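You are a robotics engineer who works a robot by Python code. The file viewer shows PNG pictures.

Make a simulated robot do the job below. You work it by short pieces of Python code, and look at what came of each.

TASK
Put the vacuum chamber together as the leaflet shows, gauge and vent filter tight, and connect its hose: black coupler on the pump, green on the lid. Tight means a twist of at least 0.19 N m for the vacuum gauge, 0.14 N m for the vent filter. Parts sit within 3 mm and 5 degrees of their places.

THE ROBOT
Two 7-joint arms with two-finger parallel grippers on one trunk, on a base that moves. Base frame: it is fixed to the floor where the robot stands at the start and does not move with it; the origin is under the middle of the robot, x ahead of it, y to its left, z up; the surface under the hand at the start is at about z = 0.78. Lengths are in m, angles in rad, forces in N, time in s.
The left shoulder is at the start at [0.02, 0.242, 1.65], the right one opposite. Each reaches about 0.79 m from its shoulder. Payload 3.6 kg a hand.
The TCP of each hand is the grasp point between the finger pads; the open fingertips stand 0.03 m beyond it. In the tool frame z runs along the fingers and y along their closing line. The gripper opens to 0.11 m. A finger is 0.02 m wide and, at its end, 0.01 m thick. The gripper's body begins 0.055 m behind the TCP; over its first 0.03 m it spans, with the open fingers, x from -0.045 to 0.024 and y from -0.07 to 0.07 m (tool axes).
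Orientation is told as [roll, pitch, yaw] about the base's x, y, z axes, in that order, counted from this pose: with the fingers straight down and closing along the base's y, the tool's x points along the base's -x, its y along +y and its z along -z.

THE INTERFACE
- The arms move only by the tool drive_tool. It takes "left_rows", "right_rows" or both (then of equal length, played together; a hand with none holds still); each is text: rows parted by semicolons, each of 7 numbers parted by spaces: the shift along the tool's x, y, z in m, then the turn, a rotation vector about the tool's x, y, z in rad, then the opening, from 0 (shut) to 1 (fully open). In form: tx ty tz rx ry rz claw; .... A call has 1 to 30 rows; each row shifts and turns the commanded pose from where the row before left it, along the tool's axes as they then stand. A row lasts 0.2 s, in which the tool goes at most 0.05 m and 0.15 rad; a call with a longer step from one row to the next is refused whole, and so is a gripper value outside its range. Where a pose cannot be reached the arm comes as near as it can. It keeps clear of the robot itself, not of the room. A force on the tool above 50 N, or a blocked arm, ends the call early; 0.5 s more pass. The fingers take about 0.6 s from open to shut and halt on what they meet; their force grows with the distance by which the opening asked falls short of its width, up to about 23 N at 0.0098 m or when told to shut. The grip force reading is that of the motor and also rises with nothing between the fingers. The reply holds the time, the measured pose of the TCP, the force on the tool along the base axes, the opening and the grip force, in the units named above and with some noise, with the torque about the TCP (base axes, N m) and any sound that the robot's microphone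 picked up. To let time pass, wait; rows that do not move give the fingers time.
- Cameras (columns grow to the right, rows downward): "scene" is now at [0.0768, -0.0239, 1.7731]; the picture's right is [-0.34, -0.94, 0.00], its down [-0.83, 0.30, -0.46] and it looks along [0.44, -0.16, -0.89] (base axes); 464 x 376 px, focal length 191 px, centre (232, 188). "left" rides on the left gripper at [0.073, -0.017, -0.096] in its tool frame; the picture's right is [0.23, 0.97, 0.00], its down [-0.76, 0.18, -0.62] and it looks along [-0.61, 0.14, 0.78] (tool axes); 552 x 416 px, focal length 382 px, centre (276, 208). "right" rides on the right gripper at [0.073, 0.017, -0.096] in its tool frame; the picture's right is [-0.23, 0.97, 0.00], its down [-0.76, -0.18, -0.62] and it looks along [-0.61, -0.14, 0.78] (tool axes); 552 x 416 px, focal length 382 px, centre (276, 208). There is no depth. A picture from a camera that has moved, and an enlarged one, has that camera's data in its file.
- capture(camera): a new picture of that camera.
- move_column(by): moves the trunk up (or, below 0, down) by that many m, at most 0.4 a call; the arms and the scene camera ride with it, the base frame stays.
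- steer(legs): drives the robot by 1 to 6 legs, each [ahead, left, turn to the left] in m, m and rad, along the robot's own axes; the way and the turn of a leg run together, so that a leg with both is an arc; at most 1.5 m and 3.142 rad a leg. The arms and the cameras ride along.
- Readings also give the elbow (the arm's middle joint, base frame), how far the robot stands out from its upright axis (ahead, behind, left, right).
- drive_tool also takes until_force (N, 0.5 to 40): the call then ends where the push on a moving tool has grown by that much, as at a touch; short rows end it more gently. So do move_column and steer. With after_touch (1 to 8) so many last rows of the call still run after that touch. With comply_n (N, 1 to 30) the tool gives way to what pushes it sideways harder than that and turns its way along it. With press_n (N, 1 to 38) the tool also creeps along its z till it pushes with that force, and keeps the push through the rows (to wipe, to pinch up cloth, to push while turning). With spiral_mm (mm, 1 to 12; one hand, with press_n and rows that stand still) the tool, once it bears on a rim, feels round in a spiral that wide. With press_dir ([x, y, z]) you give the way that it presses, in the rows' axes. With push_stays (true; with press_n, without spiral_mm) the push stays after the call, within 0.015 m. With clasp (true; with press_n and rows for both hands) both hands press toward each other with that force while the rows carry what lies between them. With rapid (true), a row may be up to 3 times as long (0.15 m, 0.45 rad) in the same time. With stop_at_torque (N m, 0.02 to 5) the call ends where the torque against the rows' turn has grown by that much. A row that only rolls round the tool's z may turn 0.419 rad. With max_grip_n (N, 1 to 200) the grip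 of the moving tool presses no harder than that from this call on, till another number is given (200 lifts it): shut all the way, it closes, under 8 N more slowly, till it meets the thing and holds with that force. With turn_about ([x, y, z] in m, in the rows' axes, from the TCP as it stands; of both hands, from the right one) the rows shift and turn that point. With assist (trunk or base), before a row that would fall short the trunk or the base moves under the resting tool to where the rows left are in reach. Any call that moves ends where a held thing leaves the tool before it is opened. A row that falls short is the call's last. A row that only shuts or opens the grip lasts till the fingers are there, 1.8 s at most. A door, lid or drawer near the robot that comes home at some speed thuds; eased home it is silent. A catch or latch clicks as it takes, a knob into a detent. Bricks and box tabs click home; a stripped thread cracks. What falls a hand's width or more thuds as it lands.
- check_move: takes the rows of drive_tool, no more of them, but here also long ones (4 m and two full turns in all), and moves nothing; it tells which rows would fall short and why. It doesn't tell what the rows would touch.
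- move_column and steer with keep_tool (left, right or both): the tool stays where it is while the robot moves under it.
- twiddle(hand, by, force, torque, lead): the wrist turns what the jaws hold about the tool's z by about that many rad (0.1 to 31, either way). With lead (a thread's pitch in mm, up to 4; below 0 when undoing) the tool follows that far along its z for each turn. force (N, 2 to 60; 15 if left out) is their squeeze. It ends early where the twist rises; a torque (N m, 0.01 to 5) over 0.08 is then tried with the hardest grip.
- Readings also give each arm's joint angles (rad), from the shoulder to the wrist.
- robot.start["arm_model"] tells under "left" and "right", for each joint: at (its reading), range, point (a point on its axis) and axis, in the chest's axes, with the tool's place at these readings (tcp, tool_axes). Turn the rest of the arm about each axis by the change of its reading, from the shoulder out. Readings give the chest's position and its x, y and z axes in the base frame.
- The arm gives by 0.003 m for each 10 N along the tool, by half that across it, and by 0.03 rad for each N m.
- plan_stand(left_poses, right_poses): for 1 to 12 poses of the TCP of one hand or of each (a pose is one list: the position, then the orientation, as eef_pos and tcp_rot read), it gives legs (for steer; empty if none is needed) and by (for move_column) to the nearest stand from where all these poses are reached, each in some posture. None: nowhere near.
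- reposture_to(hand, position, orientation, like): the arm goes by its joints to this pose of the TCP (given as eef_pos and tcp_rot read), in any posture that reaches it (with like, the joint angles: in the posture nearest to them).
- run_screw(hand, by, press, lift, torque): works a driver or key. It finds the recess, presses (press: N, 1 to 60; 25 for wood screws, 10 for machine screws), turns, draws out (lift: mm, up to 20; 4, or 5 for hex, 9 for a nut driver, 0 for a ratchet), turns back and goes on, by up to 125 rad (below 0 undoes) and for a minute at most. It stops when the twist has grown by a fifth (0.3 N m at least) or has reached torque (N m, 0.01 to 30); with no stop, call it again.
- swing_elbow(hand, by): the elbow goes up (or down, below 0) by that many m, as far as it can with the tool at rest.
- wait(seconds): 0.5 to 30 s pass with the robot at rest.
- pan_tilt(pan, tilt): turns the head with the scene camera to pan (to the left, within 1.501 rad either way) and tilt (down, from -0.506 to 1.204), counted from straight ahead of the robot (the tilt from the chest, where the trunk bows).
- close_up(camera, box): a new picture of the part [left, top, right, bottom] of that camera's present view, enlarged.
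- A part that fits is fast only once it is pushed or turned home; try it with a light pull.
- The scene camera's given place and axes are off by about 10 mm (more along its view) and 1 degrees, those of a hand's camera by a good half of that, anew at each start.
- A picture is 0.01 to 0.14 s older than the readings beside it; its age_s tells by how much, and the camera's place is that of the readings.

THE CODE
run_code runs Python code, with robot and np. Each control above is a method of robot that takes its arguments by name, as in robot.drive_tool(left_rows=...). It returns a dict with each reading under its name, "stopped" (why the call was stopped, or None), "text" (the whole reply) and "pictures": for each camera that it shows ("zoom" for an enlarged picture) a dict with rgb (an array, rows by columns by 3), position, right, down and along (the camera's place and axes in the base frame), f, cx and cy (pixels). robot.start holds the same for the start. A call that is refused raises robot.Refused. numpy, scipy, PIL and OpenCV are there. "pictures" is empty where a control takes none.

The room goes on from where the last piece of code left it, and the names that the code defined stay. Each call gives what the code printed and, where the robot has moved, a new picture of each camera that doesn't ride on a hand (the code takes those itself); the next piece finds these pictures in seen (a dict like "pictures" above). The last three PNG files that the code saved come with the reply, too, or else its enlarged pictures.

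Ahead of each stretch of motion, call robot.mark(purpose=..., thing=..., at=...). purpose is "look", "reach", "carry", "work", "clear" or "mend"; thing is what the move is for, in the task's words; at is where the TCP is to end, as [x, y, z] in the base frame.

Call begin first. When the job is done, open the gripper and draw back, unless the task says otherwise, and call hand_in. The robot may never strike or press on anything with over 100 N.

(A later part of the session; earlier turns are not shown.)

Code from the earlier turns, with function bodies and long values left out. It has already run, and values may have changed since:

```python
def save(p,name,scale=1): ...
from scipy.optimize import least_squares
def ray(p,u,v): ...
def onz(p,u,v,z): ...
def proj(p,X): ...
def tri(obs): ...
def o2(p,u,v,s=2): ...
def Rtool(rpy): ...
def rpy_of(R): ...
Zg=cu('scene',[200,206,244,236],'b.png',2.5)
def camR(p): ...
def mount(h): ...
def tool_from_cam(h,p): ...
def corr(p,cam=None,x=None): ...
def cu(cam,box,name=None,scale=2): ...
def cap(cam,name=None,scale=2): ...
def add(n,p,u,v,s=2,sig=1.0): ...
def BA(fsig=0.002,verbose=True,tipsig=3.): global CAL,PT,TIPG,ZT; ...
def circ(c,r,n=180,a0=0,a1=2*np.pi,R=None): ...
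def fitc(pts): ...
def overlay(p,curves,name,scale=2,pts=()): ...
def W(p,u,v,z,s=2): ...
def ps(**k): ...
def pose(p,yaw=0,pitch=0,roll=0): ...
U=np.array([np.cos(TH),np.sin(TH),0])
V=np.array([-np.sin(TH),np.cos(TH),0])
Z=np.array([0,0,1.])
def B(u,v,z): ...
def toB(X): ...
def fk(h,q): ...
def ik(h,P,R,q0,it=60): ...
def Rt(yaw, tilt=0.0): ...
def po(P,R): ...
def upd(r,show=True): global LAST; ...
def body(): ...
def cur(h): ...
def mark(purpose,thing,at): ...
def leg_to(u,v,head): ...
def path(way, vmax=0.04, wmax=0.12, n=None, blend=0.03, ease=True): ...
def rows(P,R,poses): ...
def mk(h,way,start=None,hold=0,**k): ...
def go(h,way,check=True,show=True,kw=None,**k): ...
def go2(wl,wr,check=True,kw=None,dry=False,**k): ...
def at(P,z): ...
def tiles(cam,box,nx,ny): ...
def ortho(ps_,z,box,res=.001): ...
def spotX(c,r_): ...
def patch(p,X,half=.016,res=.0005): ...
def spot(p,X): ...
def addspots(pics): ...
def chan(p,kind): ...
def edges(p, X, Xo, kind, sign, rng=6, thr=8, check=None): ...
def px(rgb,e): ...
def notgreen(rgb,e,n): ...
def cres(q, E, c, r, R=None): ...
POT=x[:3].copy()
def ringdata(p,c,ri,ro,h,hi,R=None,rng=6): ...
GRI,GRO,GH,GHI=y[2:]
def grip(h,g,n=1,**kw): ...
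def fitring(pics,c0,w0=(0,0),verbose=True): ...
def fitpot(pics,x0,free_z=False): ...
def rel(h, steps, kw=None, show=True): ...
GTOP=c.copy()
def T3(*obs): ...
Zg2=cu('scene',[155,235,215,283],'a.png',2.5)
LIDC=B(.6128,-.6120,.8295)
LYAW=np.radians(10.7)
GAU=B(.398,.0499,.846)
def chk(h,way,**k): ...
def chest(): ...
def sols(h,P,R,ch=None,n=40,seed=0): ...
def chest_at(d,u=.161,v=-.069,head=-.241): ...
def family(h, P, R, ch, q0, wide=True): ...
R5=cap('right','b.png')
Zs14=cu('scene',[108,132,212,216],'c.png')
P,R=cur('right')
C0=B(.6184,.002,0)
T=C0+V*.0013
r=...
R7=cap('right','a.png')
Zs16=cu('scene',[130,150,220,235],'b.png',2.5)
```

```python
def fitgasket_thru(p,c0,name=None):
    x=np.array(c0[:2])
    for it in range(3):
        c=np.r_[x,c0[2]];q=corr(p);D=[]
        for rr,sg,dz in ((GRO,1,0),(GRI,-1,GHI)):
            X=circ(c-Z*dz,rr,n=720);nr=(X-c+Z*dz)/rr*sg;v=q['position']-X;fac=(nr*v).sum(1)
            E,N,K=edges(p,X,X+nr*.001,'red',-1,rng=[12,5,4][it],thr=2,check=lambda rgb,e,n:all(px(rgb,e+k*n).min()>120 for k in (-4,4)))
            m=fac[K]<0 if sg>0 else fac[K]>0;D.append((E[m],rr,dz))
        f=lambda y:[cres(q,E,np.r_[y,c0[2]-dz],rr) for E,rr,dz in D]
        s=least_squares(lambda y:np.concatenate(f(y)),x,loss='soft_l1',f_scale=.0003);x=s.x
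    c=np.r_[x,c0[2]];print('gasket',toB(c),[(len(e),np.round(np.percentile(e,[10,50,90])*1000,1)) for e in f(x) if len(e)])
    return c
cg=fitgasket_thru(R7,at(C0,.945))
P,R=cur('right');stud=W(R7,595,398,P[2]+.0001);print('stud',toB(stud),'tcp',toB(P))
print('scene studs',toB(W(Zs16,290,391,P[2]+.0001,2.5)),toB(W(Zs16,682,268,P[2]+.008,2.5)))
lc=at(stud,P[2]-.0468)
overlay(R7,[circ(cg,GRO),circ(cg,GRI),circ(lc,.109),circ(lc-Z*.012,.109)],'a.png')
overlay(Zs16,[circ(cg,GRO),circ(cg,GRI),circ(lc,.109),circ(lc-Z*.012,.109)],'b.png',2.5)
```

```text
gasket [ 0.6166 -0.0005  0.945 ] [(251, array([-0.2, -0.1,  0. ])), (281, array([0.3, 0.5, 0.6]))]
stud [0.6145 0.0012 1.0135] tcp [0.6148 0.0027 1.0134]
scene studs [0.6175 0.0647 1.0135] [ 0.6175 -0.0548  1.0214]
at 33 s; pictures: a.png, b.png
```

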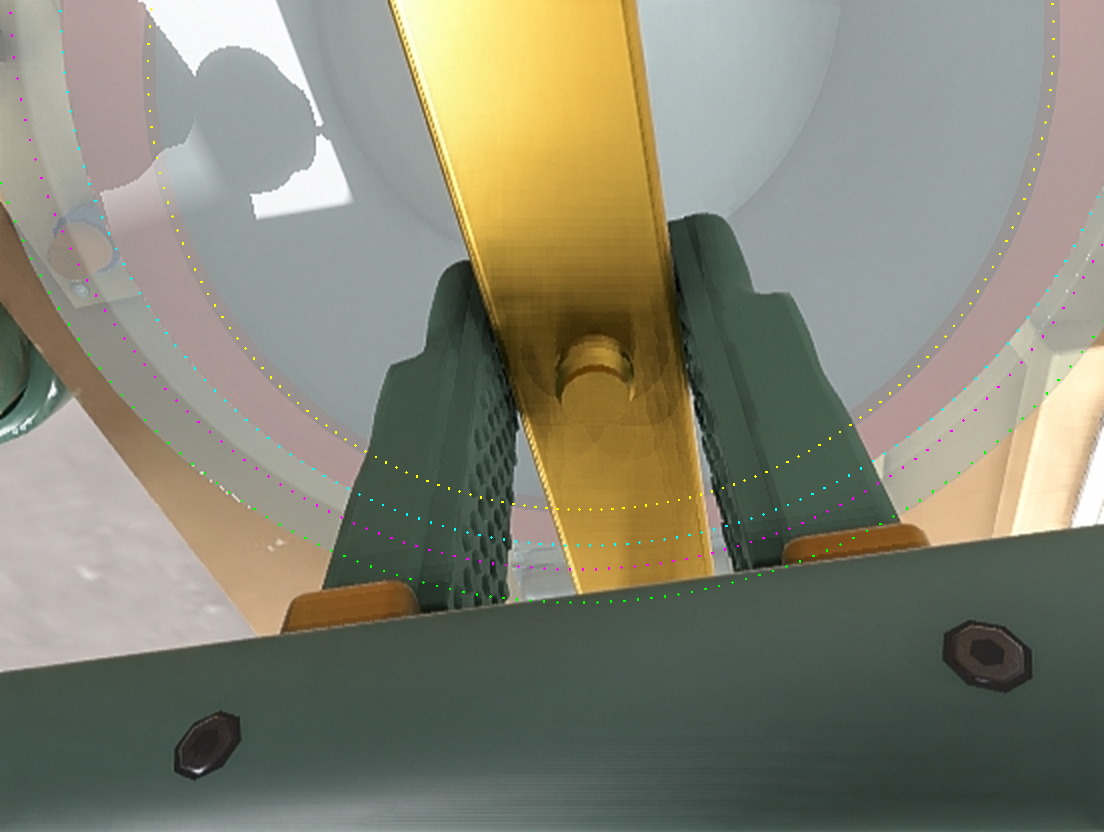

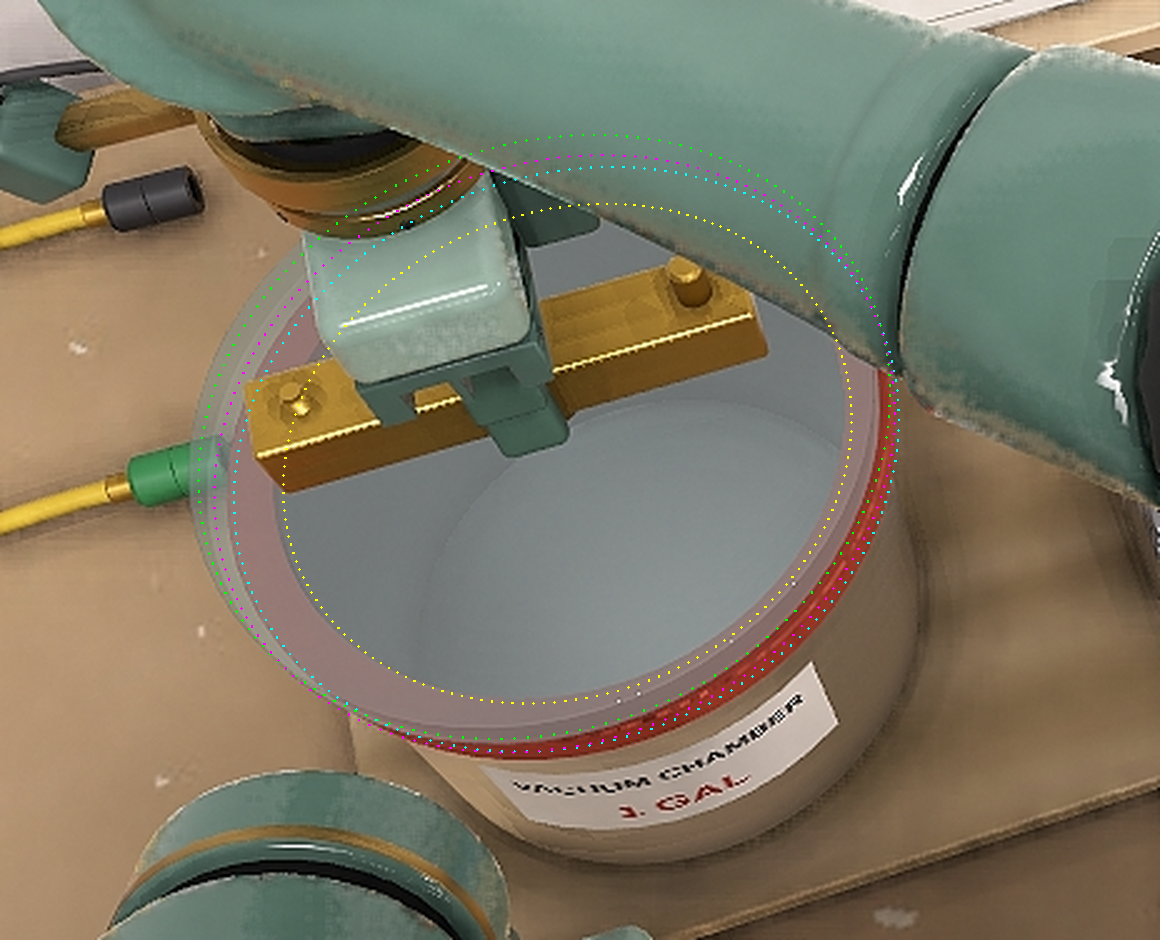

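```python
r=rel('right',[(B(.0019,-.002,-.003),-Z*.002)]+[(B(0,0,-.0025),)]*6+[(Z*0,)]*3,kw=dict(until_force=18,after_touch=3))
R8=cap('right');Zs17=cu('scene',[130,150,220,235])
P,R=cur('right');cg=fitgasket_thru(R8,cg);stud=W(R8,595,398,P[2]+.0001);print('stud',toB(stud),'tcp',toB(P))
lc=at(stud,P[2]-.0468)
overlay(R8,[circ(cg,GRO),circ(cg,GRI),circ(lc,.109)],'a.png');save(Zs17,'b.png',2.5)
```

```text
t 35.3 stopped: None
   left_mean force : [-0.44, -0.02, -0.24]
   right_mean force : [-0.08, -0.01, -11.06]
   right joints allow a turn about the tool's z of : [0.0, -5.934]
   a touch in row 8; it went on from row 9 : 
right B [0.6171 0.0028 1.0051] rpy [ 0.    -0.001 -1.806] F(B) [  0.   -1.  -10.5] T [0.068 0.058 0.05 ] gap 0.028 grip 23.5 q [0.817, -0.34, -0.817, 0.679, 0.929, -1.782, 2.889] elb [ 0.4058 -0.1873  1.2502]
gasket [ 0.6189 -0.0004  0.945 ] [(229, array([-0.3, -0.2,  0. ])), (287, array([0.2, 0.5, 0.6]))]
stud [0.6189 0.     1.0054] tcp [0.6192 0.0016 1.0053]
at 35 s; pictures: scene, a.png, b.png
```

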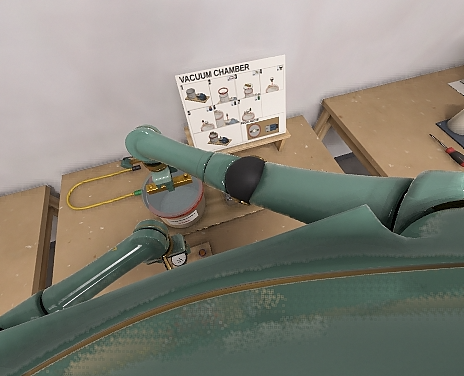

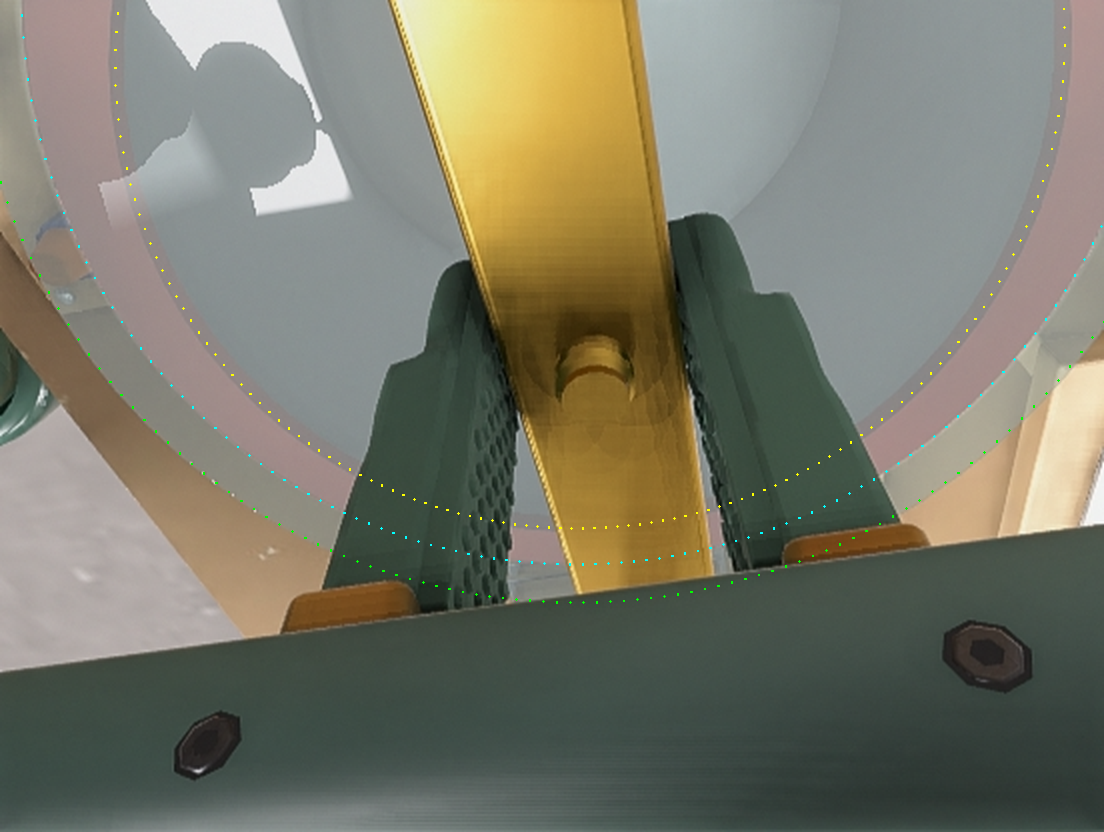

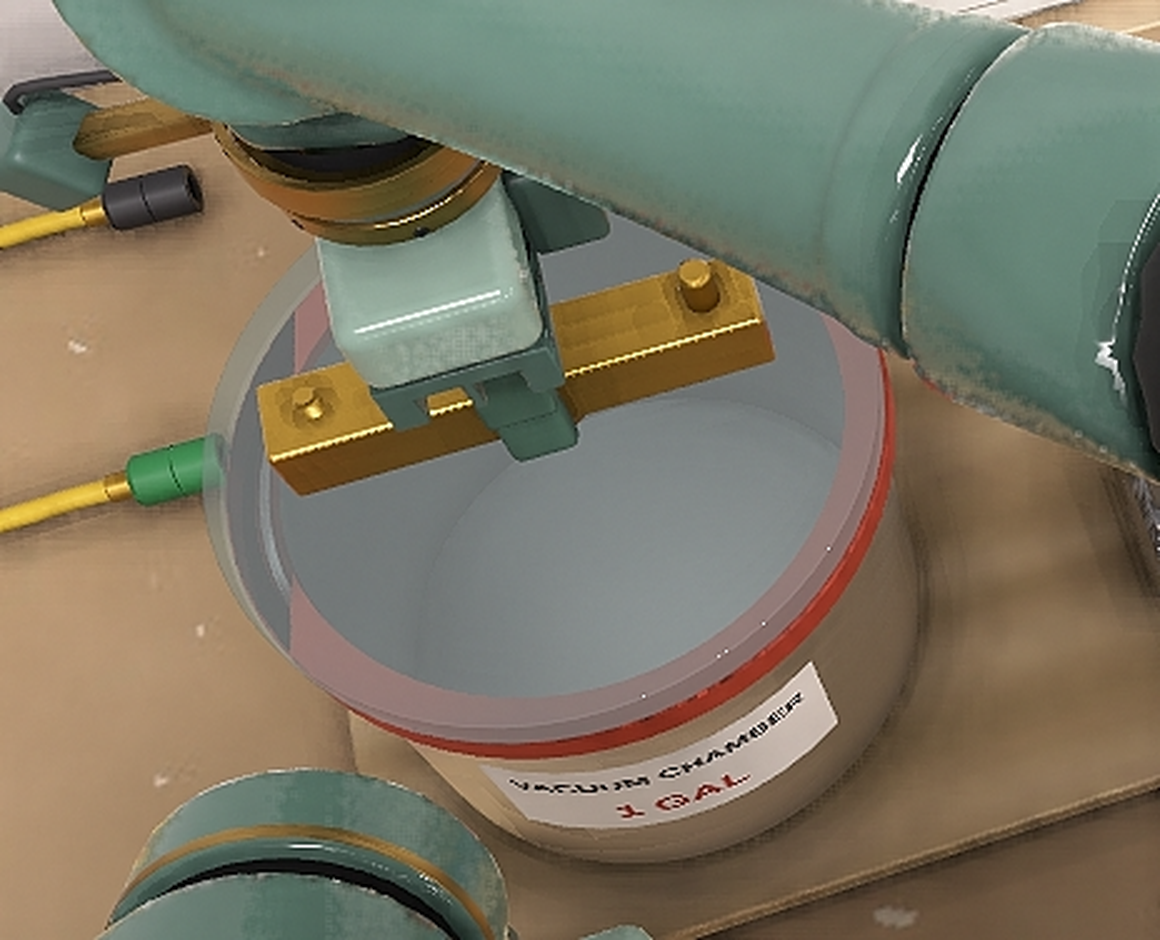

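```python
mark('work','lid',at(T,1.004))
r=rel('right',[(B(0,0,-.0025),)]*3+[(Z*0,)]*2)
R9=cap('right');Zs18=cu('scene',[130,150,220,235],'b.png',2.5)
P,R=cur('right');cg=fitgasket_thru(R9,cg);stud=W(R9,595,398,P[2]+.0001);print('stud',toB(stud),'tcp',toB(P))
overlay(R9,[circ(cg,GRO),circ(cg,GRI),circ(at(stud,P[2]-.0468),.109)],'a.png')
```

```text
t 36.4 stopped: None
   left_mean force : [-0.24, 0.43, -0.28]
   right_mean force : [-5.31, -2.88, 9.32]
   right joints allow a turn about the tool's z of : [0.0, -5.934]
right B [0.6172 0.0028 1.0051] rpy [ 0.    -0.001 -1.806] F(B) [-4.1 -4.1 10.1] T [-0.257  0.38  -0.08 ] gap 0.028 grip 23.0 q [0.831, -0.351, -0.815, 0.646, 0.923, -1.761, 2.873] elb [ 0.4062 -0.1827  1.2567]
gasket [0.617  0.0019 0.945 ] [(4, array([0.5, 1. , 2.2])), (87, array([-0.6,  0.1,  1.8]))]
stud [0.619  0.     1.0053] tcp [0.6194 0.0016 1.0052]
at 36 s; pictures: scene, b.png, a.png
```

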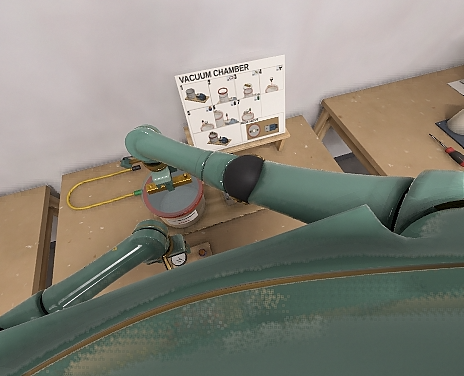

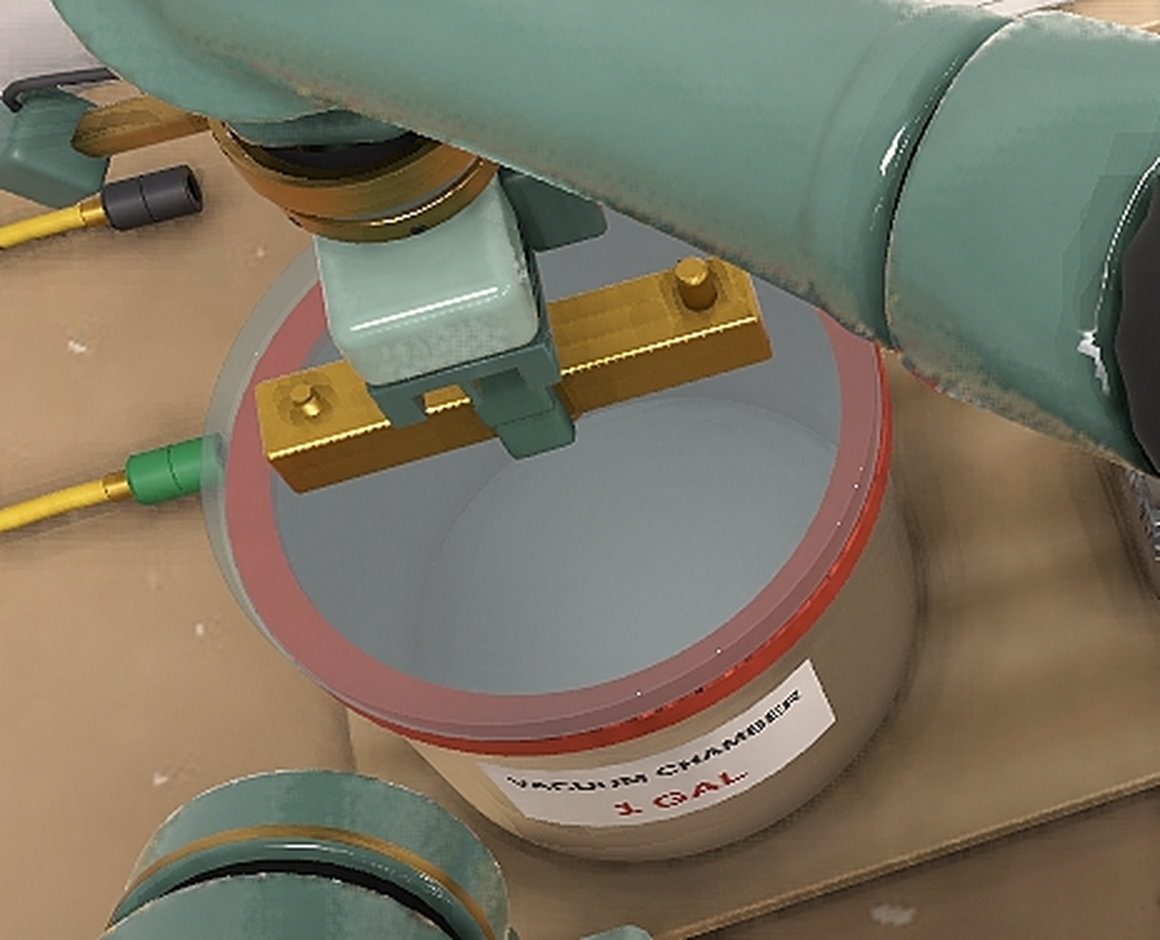

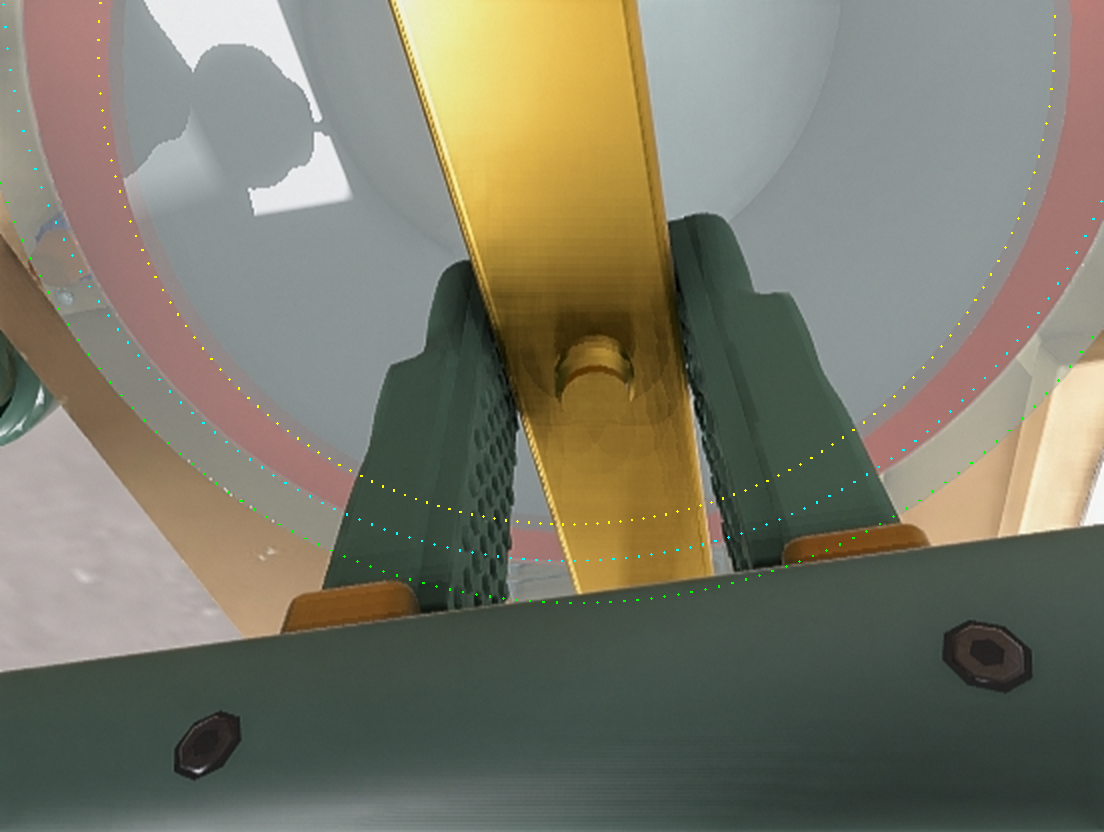

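```python
mark('clear','lid',B(.45,-.38,1.10))
r=rel('right',[(Z*.0025,None,0),(Z*0,None,.5)],show=False)
P,R=cur('right')
r=go('right',[(P+Z*.055,Rt(-np.pi/2),.5),(B(.58,-.08,1.085),Rt(-1.25),.5),(B(.45,-.38,1.10),Rt(0),.5)],vmax=.04,wmax=.13,blend=.02)
Zs19=cu('scene',[130,150,220,235],'a.png',2.5)
Zl6=cu('left',[200,15,340,150],'b.png');Zl7=cu('left',[85,0,177,69],'c.png')
print(toB(cur('left')[0]))
```

```text
15 rows
t 41.3 stopped: None
   right joints allow a turn about the tool's z of : [1.396, -4.712]
right B [ 0.4503 -0.3791  1.1   ] rpy [-0.001 -0.003 -0.241] F(B) [-0.4  0.2 -0.4] T [-0.012  0.007  0.01 ] gap 0.0549 grip 0.0 q [0.068, 0.911, -0.319, 2.257, 1.724, -2.271, 1.553] elb [ 0.2207 -0.5522  1.2391]
[0.398  0.0487 0.9303]
at 41 s; pictures: scene, a.png, b.png, c.png
```

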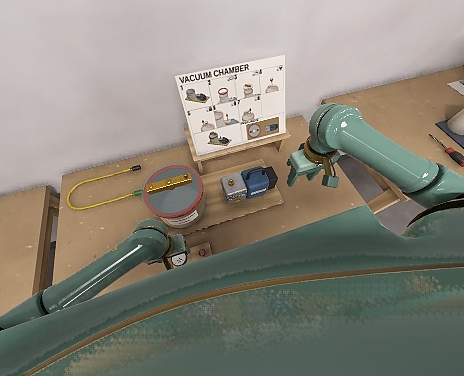

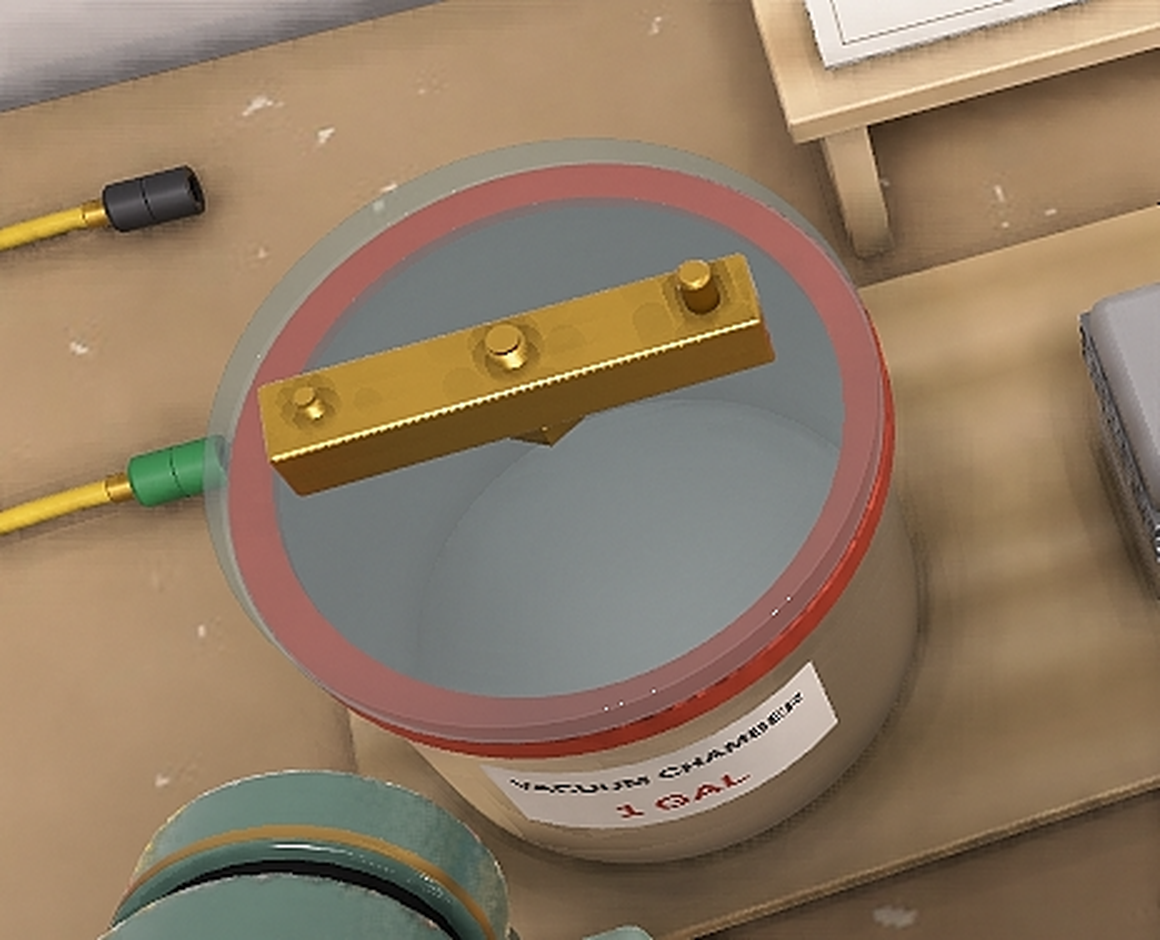

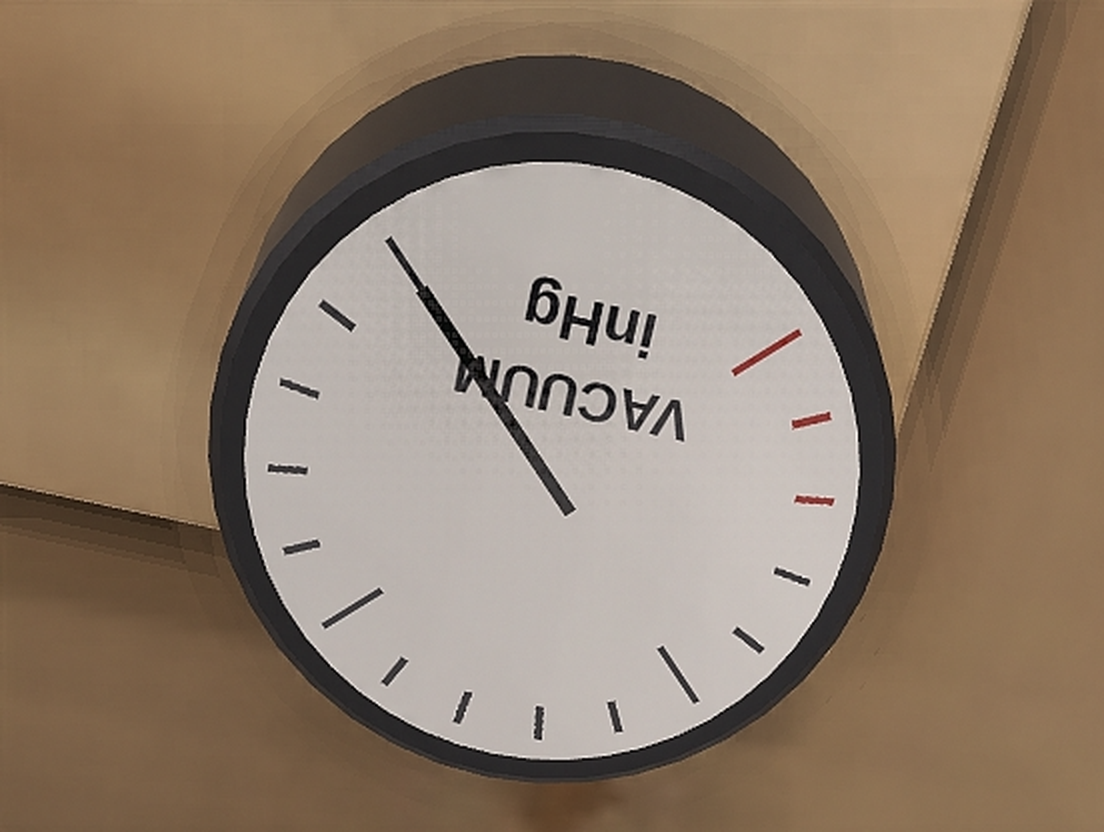

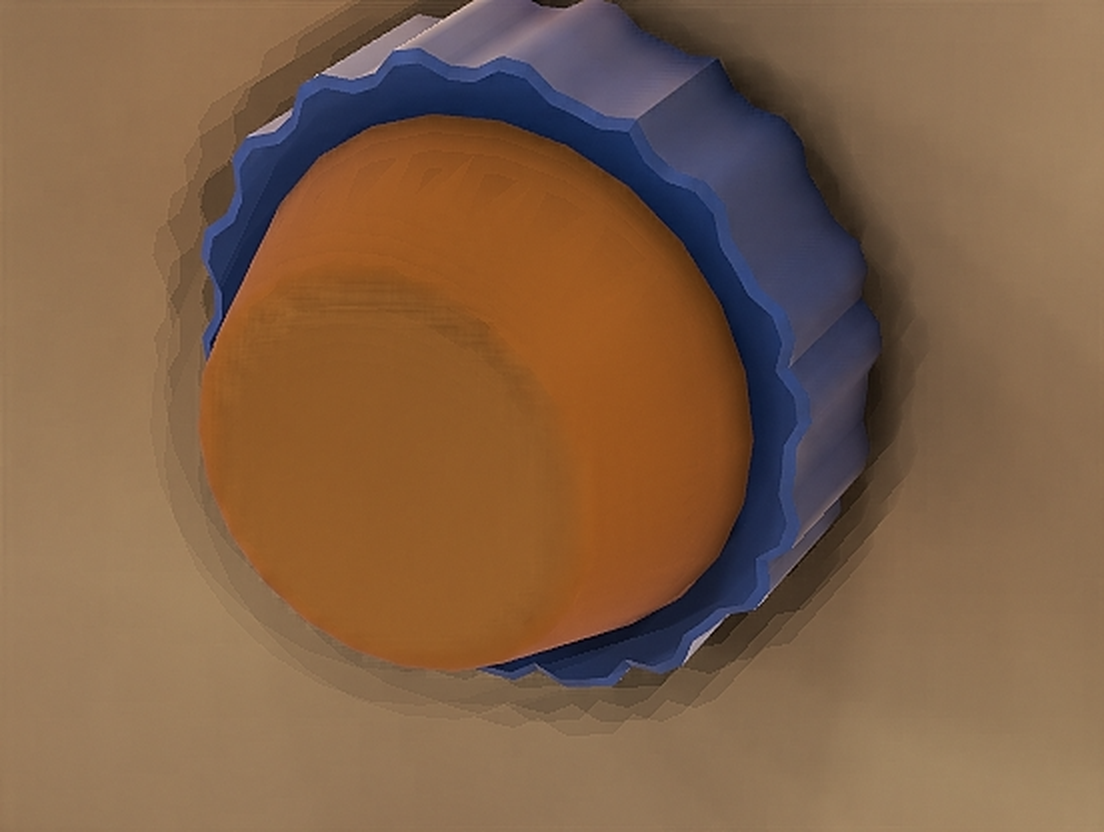

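```python
print('tail',[(toB(X),e) for X,e in [T3((Zl6,570,513,2),(Zg2,231,475,2.5),(Zg,380,439,2.5))]])
print('red',[(toB(X),e) for X,e in [T3((Zl6,800,332,2),(Zg2,155,631,2.5),(Zg,313,532,2.5))]])
def fitface(p,c0,r0=.0243,R=None,free_r=True):
    x=np.r_[c0[:2],r0]
    for it in range(3):
        c=np.r_[x[:2],c0[2]];X=circ(c,x[2],R=R);E,N,K=edges(p,X,circ(c,x[2]+.001,R=R),'gray',-1,rng=[20,6,3][it],thr=15)
        q=corr(p);s=least_squares(lambda y:cres(q,E,np.r_[y[:2],c0[2]],y[2],R),x,loss='soft_l1',f_scale=.0002);x=s.x
    return np.r_[x[:2],c0[2]],x[2],np.median(np.abs(s.fun)),len(E)
for z in (.844,.846,.848):
    print(z,[(toB(c),round(r_,5),n) for c,r_,e,n in [fitface(p,at(GAU,z)) for p in (Zl6,Zg2,Zg)]])
c=fitface(Zl6,at(GAU,.846))[0]
print('bezel',fitc([W(Zl6,u,v,.846) for u,v in [(209,460),(895,460),(552,781),(552,131),(300,690),(800,690)]]))
for z in (.818,.820,.822,.824): print(z,np.linalg.norm((W(Zl6,552,55,z)-c)[:2]))
for z in (.801,.803,.805):
    a=fitc([W(Zl7,u,v,z) for u,v in [(202,248),(238,152),(305,83),(405,49),(510,59),(632,121),(712,188),(782,305),(808,415),(799,535),(756,607),(680,667),(590,687)]]);print(z,toB(np.r_[a[0],z]),a[1:])
print('knurl height',[(z,toB(W(Zl7,718,59,z))) for z in (.786,.788,.79)],toB(W(Zl7,636,120,.803)))
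print('ftop',[(toB(X),e) for X,e in [T3((Zl7,385,480,2),(Zg,806,461,2.5),(Zg2,818,333,2.5))]])
ZS=1.0045
print('studs',toB(W(Zs19,305,396,ZS,2.5)),toB(W(Zs19,504,338,ZS,2.5)),toB(W(Zs19,694,271,ZS+.008,2.5)))
cg=fitgasket_thru(dict(Zs19,rgb=np.clip(Zs19['rgb'].astype(int)+60,0,255).astype('u1')),at(C0,.945))
```

```text
tail [(array([0.3994, 0.0511, 0.8473]), array([0.5, 0.3, 0.3]))]
red [(array([0.3817, 0.0647, 0.8478]), array([0.5, 0.3, 0.2]))]
0.844 [(array([0.3985, 0.0489, 0.844 ]), np.float64(0.02442), 180), (array([0.3984, 0.0504, 0.844 ]), np.float64(0.02412), 180), (array([0.3986, 0.0497, 0.844 ]), np.float64(0.0241), 180)]
0.846 [(array([0.3977, 0.0488, 0.846 ]), np.float64(0.02415), 180), (array([0.3979, 0.0499, 0.846 ]), np.float64(0.02404), 180), (array([0.3979, 0.0496, 0.846 ]), np.float64(0.02404), 180)]
0.848 [(array([0.3969, 0.0487, 0.848 ]), np.float64(0.02388), 180), (array([0.3975, 0.0493, 0.848 ]), np.float64(0.02395), 180), (array([0.3972, 0.0495, 0.848 ]), np.float64(0.02399), 180)]
bezel (array([ 0.3982, -0.0469]), np.float64(0.026791428506883503), np.float64(0.00045089684774142453))
0.818 0.02487564272804648
0.82 0.025335912973323518
0.822 0.025796267323475404
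0.824 0.02625670135471255
0.801 [ 0.3986 -0.0322  0.801 ] (np.float64(0.013681146396504714), np.float64(6.209014615568601e-05))
0.803 [ 0.3979 -0.0316  0.803 ] (np.float64(0.013559218686503156), np.float64(6.153679272210178e-05))
0.805 [ 0.3973 -0.031   0.805 ] (np.float64(0.013437290976514747), np.float64(6.09834392884984e-05))
knurl height [(0.786, array([ 0.3867, -0.0269,  0.786 ])), (0.788, array([ 0.3862, -0.0264,  0.788 ])), (0.79, array([ 0.3857, -0.0258,  0.79  ]))] [ 0.3856 -0.0259  0.803 ]
ftop [(array([ 0.3971, -0.031 ,  0.8211]), array([0.2, 0.6, 0.3]))]
studs [0.6201 0.0632 1.0045] [0.6213 0.003  1.0045] [ 0.6211 -0.0577  1.0125]
gasket [0.6196 0.0013 0.945 ] [(424, array([-1.5, -0.5, -0.2])), (369, array([0.9, 2.8, 3.5]))]
at 41 s; pictures: none, as the robot has not moved
```

```python
GAU=B(.3976,.049,.847);FIL=B(.3977,-.0312,.803)
mark('reach','vacuum gauge',at(GAU,.851))
r=go('left',[(at(GAU,.851),Rt(0),.7)],vmax=.025)
L8=cap('left','a.png');P,R=cur('left');c,rr,e,n=fitface(L8,GAU);print('face',toB(c),rr,e,n,'in tool',R.T@(c-P))
```

```text
5 rows
t 42.8 stopped: None
   left joints allow a turn about the tool's z of : [5.236, -2.094]
left B [0.3968 0.0505 0.8496] rpy [ 0.     0.007 -0.239] F(B) [-0.  -0.7 -0.1] T [ 0.044 -0.01   0.   ] gap 0.0764 grip 0.0 q [0.284, 0.449, -1.25, 1.566, 0.852, -1.485, 1.548] elb [0.2732 0.2842 1.1583]
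face [0.3975 0.0497 0.847 ] 0.0239460133585608 1.8724984038737125e-06 180 in tool [ 0.0002 -0.0002  0.0027]
at 43 s; pictures: scene, a.png
```

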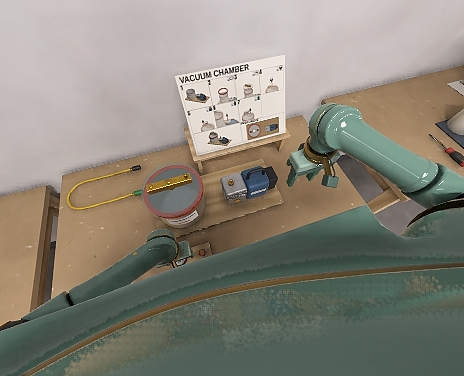

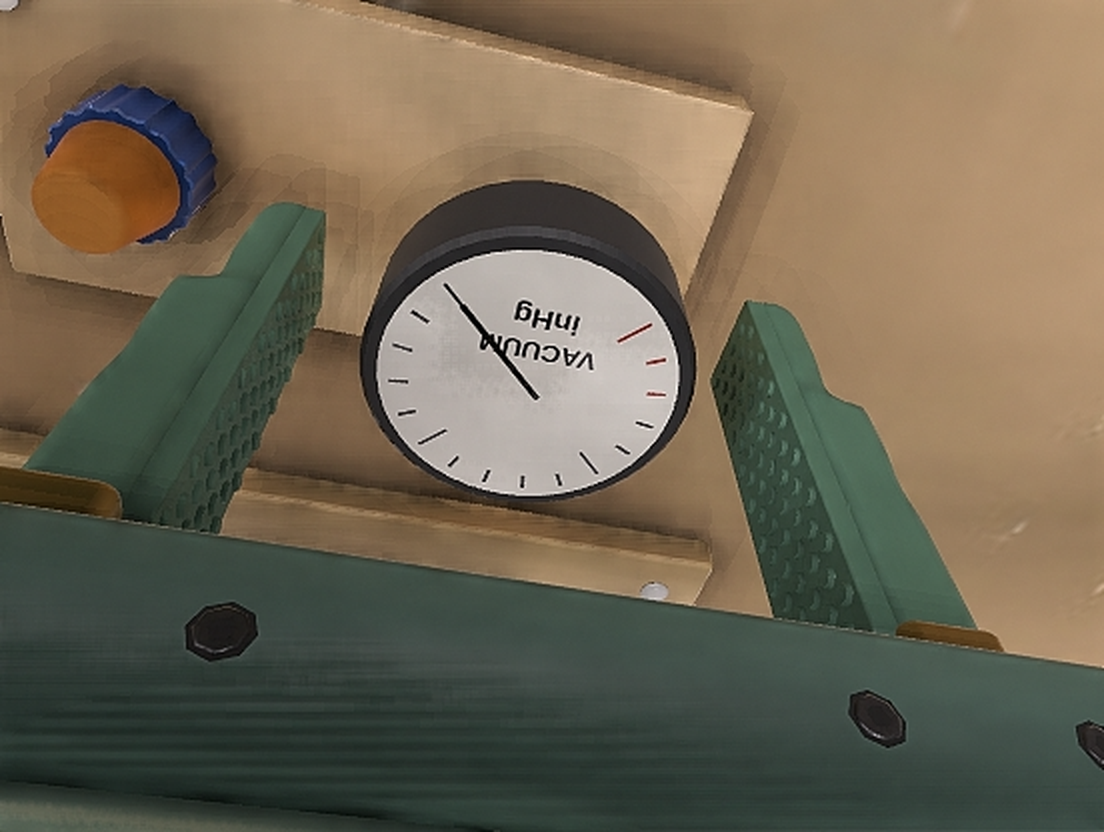

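```python
r=grip('left',0,max_grip_n=15)
STUD=B(.6195,.0025,1.0045)
mark('carry','vacuum gauge',at(STUD,1.063))
if .045<r['left_finger_gap']<.058:
    P,R=cur('left')
    r=go('left',[(P+Z*.07,Rt(0),0),(B(.425,.045,1.02),Rt(0),0),(B(.50,.03,1.088),Rt(0),0),(at(STUD-U*.015,1.088),Rt(0),0),(at(STUD,1.075),Rt(0),0)],vmax=.035,blend=.02)
L9=cap('left','a.png');Zs20=cu('scene',[130,140,220,225],'b.png',2.5);print(toB(cur('left')[0]))
```

```text
t 44.2 stopped: None
   left_mean force : [0.04, 0.15, -0.21]
   right_mean force : [0.08, 0.13, 0.07]
   left joints allow a turn about the tool's z of : [5.236, -2.094]
left B [0.3968 0.0507 0.8498] rpy [-0.001 -0.001 -0.24 ] F(B) [-1.5 -0.2 -0.1] T [0.019 0.005 0.03 ] gap 0.0536 grip 13.8 q [0.283, 0.45, -1.25, 1.567, 0.846, -1.482, 1.55] elb [0.2722 0.2833 1.1572]
14 rows
t 47.5 stopped: None
   left joints allow a turn about the tool's z of : [4.538, -1.396]
left B [0.6218 0.0028 1.0757] rpy [-0.001 -0.001 -0.24 ] F(B) [-0.4  0.  -1.3] T [-0.027 -0.017  0.02 ] gap 0.0533 grip 13.7 q [0.848, 0.218, -0.997, 1.4, 1.539, -2.155, 1.648] elb [0.4249 0.2149 1.24  ]
[0.6196 0.0034 1.0764]
at 48 s; pictures: scene, a.png, b.png
```

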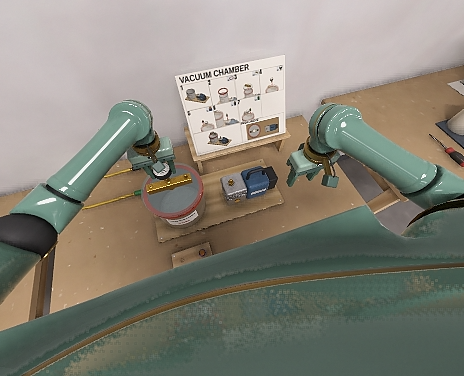

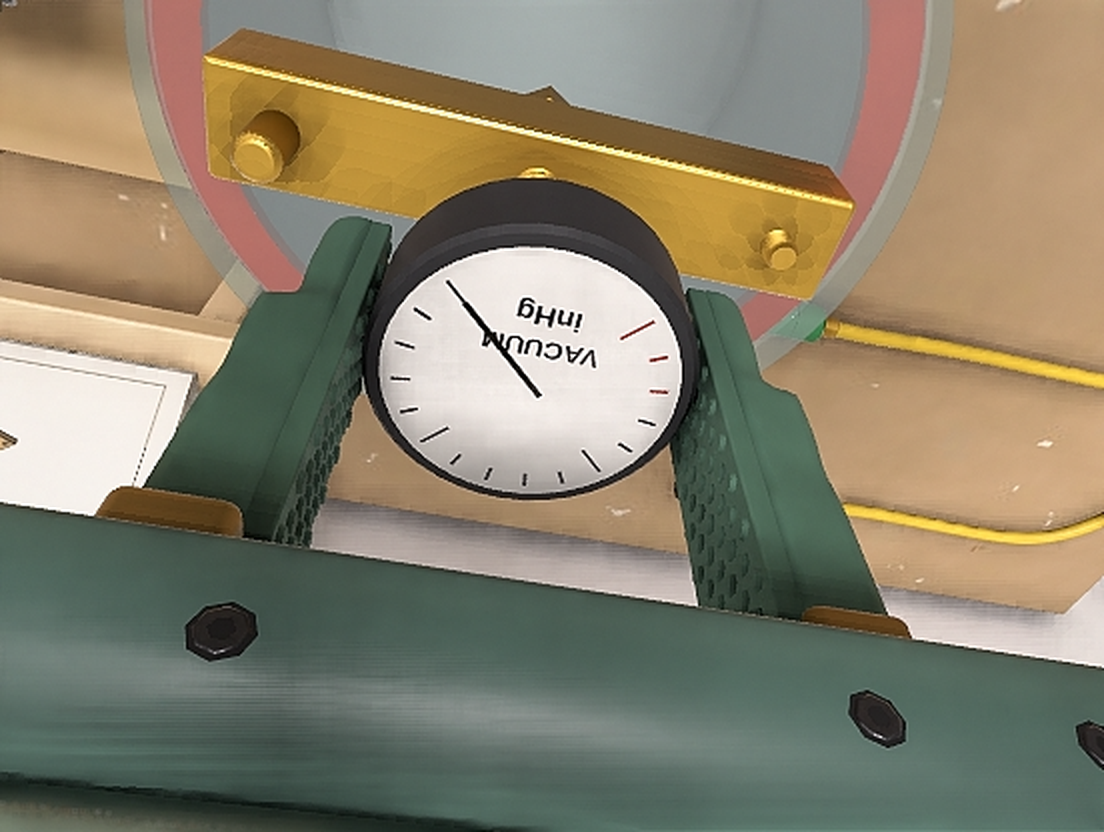

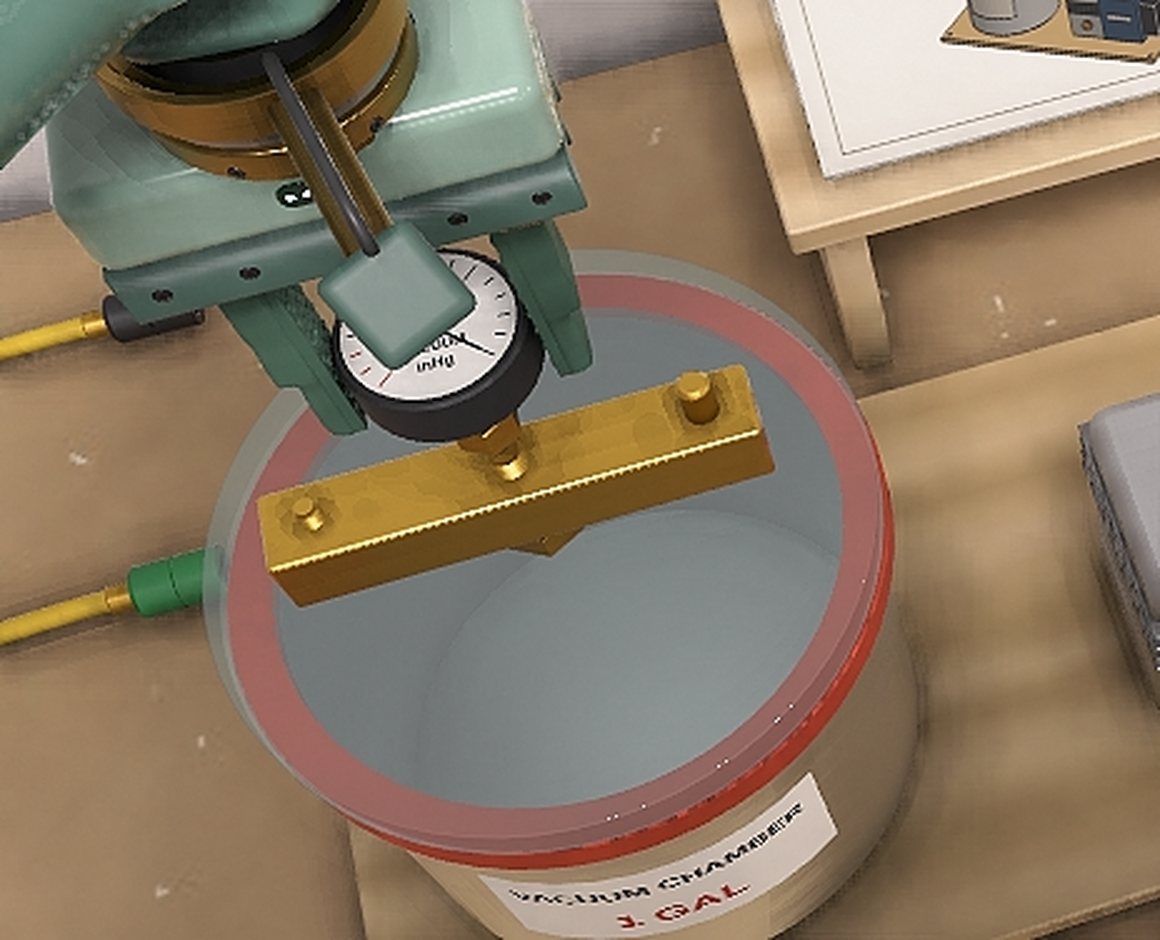

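```python
Zl8=cu('left',[92,10,184,110],'a.png');Zl9=cu('left',[345,75,437,160],'b.png');Zs21=cu('scene',[150,160,190,192],'c.png',2)
P,R=cur('left')
def face_in_tool(p,h='left',z0=.003):
    P,R=tool_from_cam(h,p);Rr=R@np.diag([1,-1,-1.]);x=np.array([0,0,z0]);q=corr(p)
    for it in range(3):
        c=P+R@x;E,N,K=edges(p,circ(c,.024,R=Rr),circ(c,.025,R=Rr),'gray',-1,rng=[14,6,3][it],thr=15)
        x=least_squares(lambda y:cres(q,E,P+R@y,.024,Rr),x,loss='soft_l1',f_scale=.0002).x
    return x
print('face in tool',face_in_tool(L8),face_in_tool(L9))
```

```text
face in tool [ 0.0001 -0.0002  0.0028] [0.0006 0.0001 0.0029]
at 48 s; pictures: a.png, b.png, c.png
```

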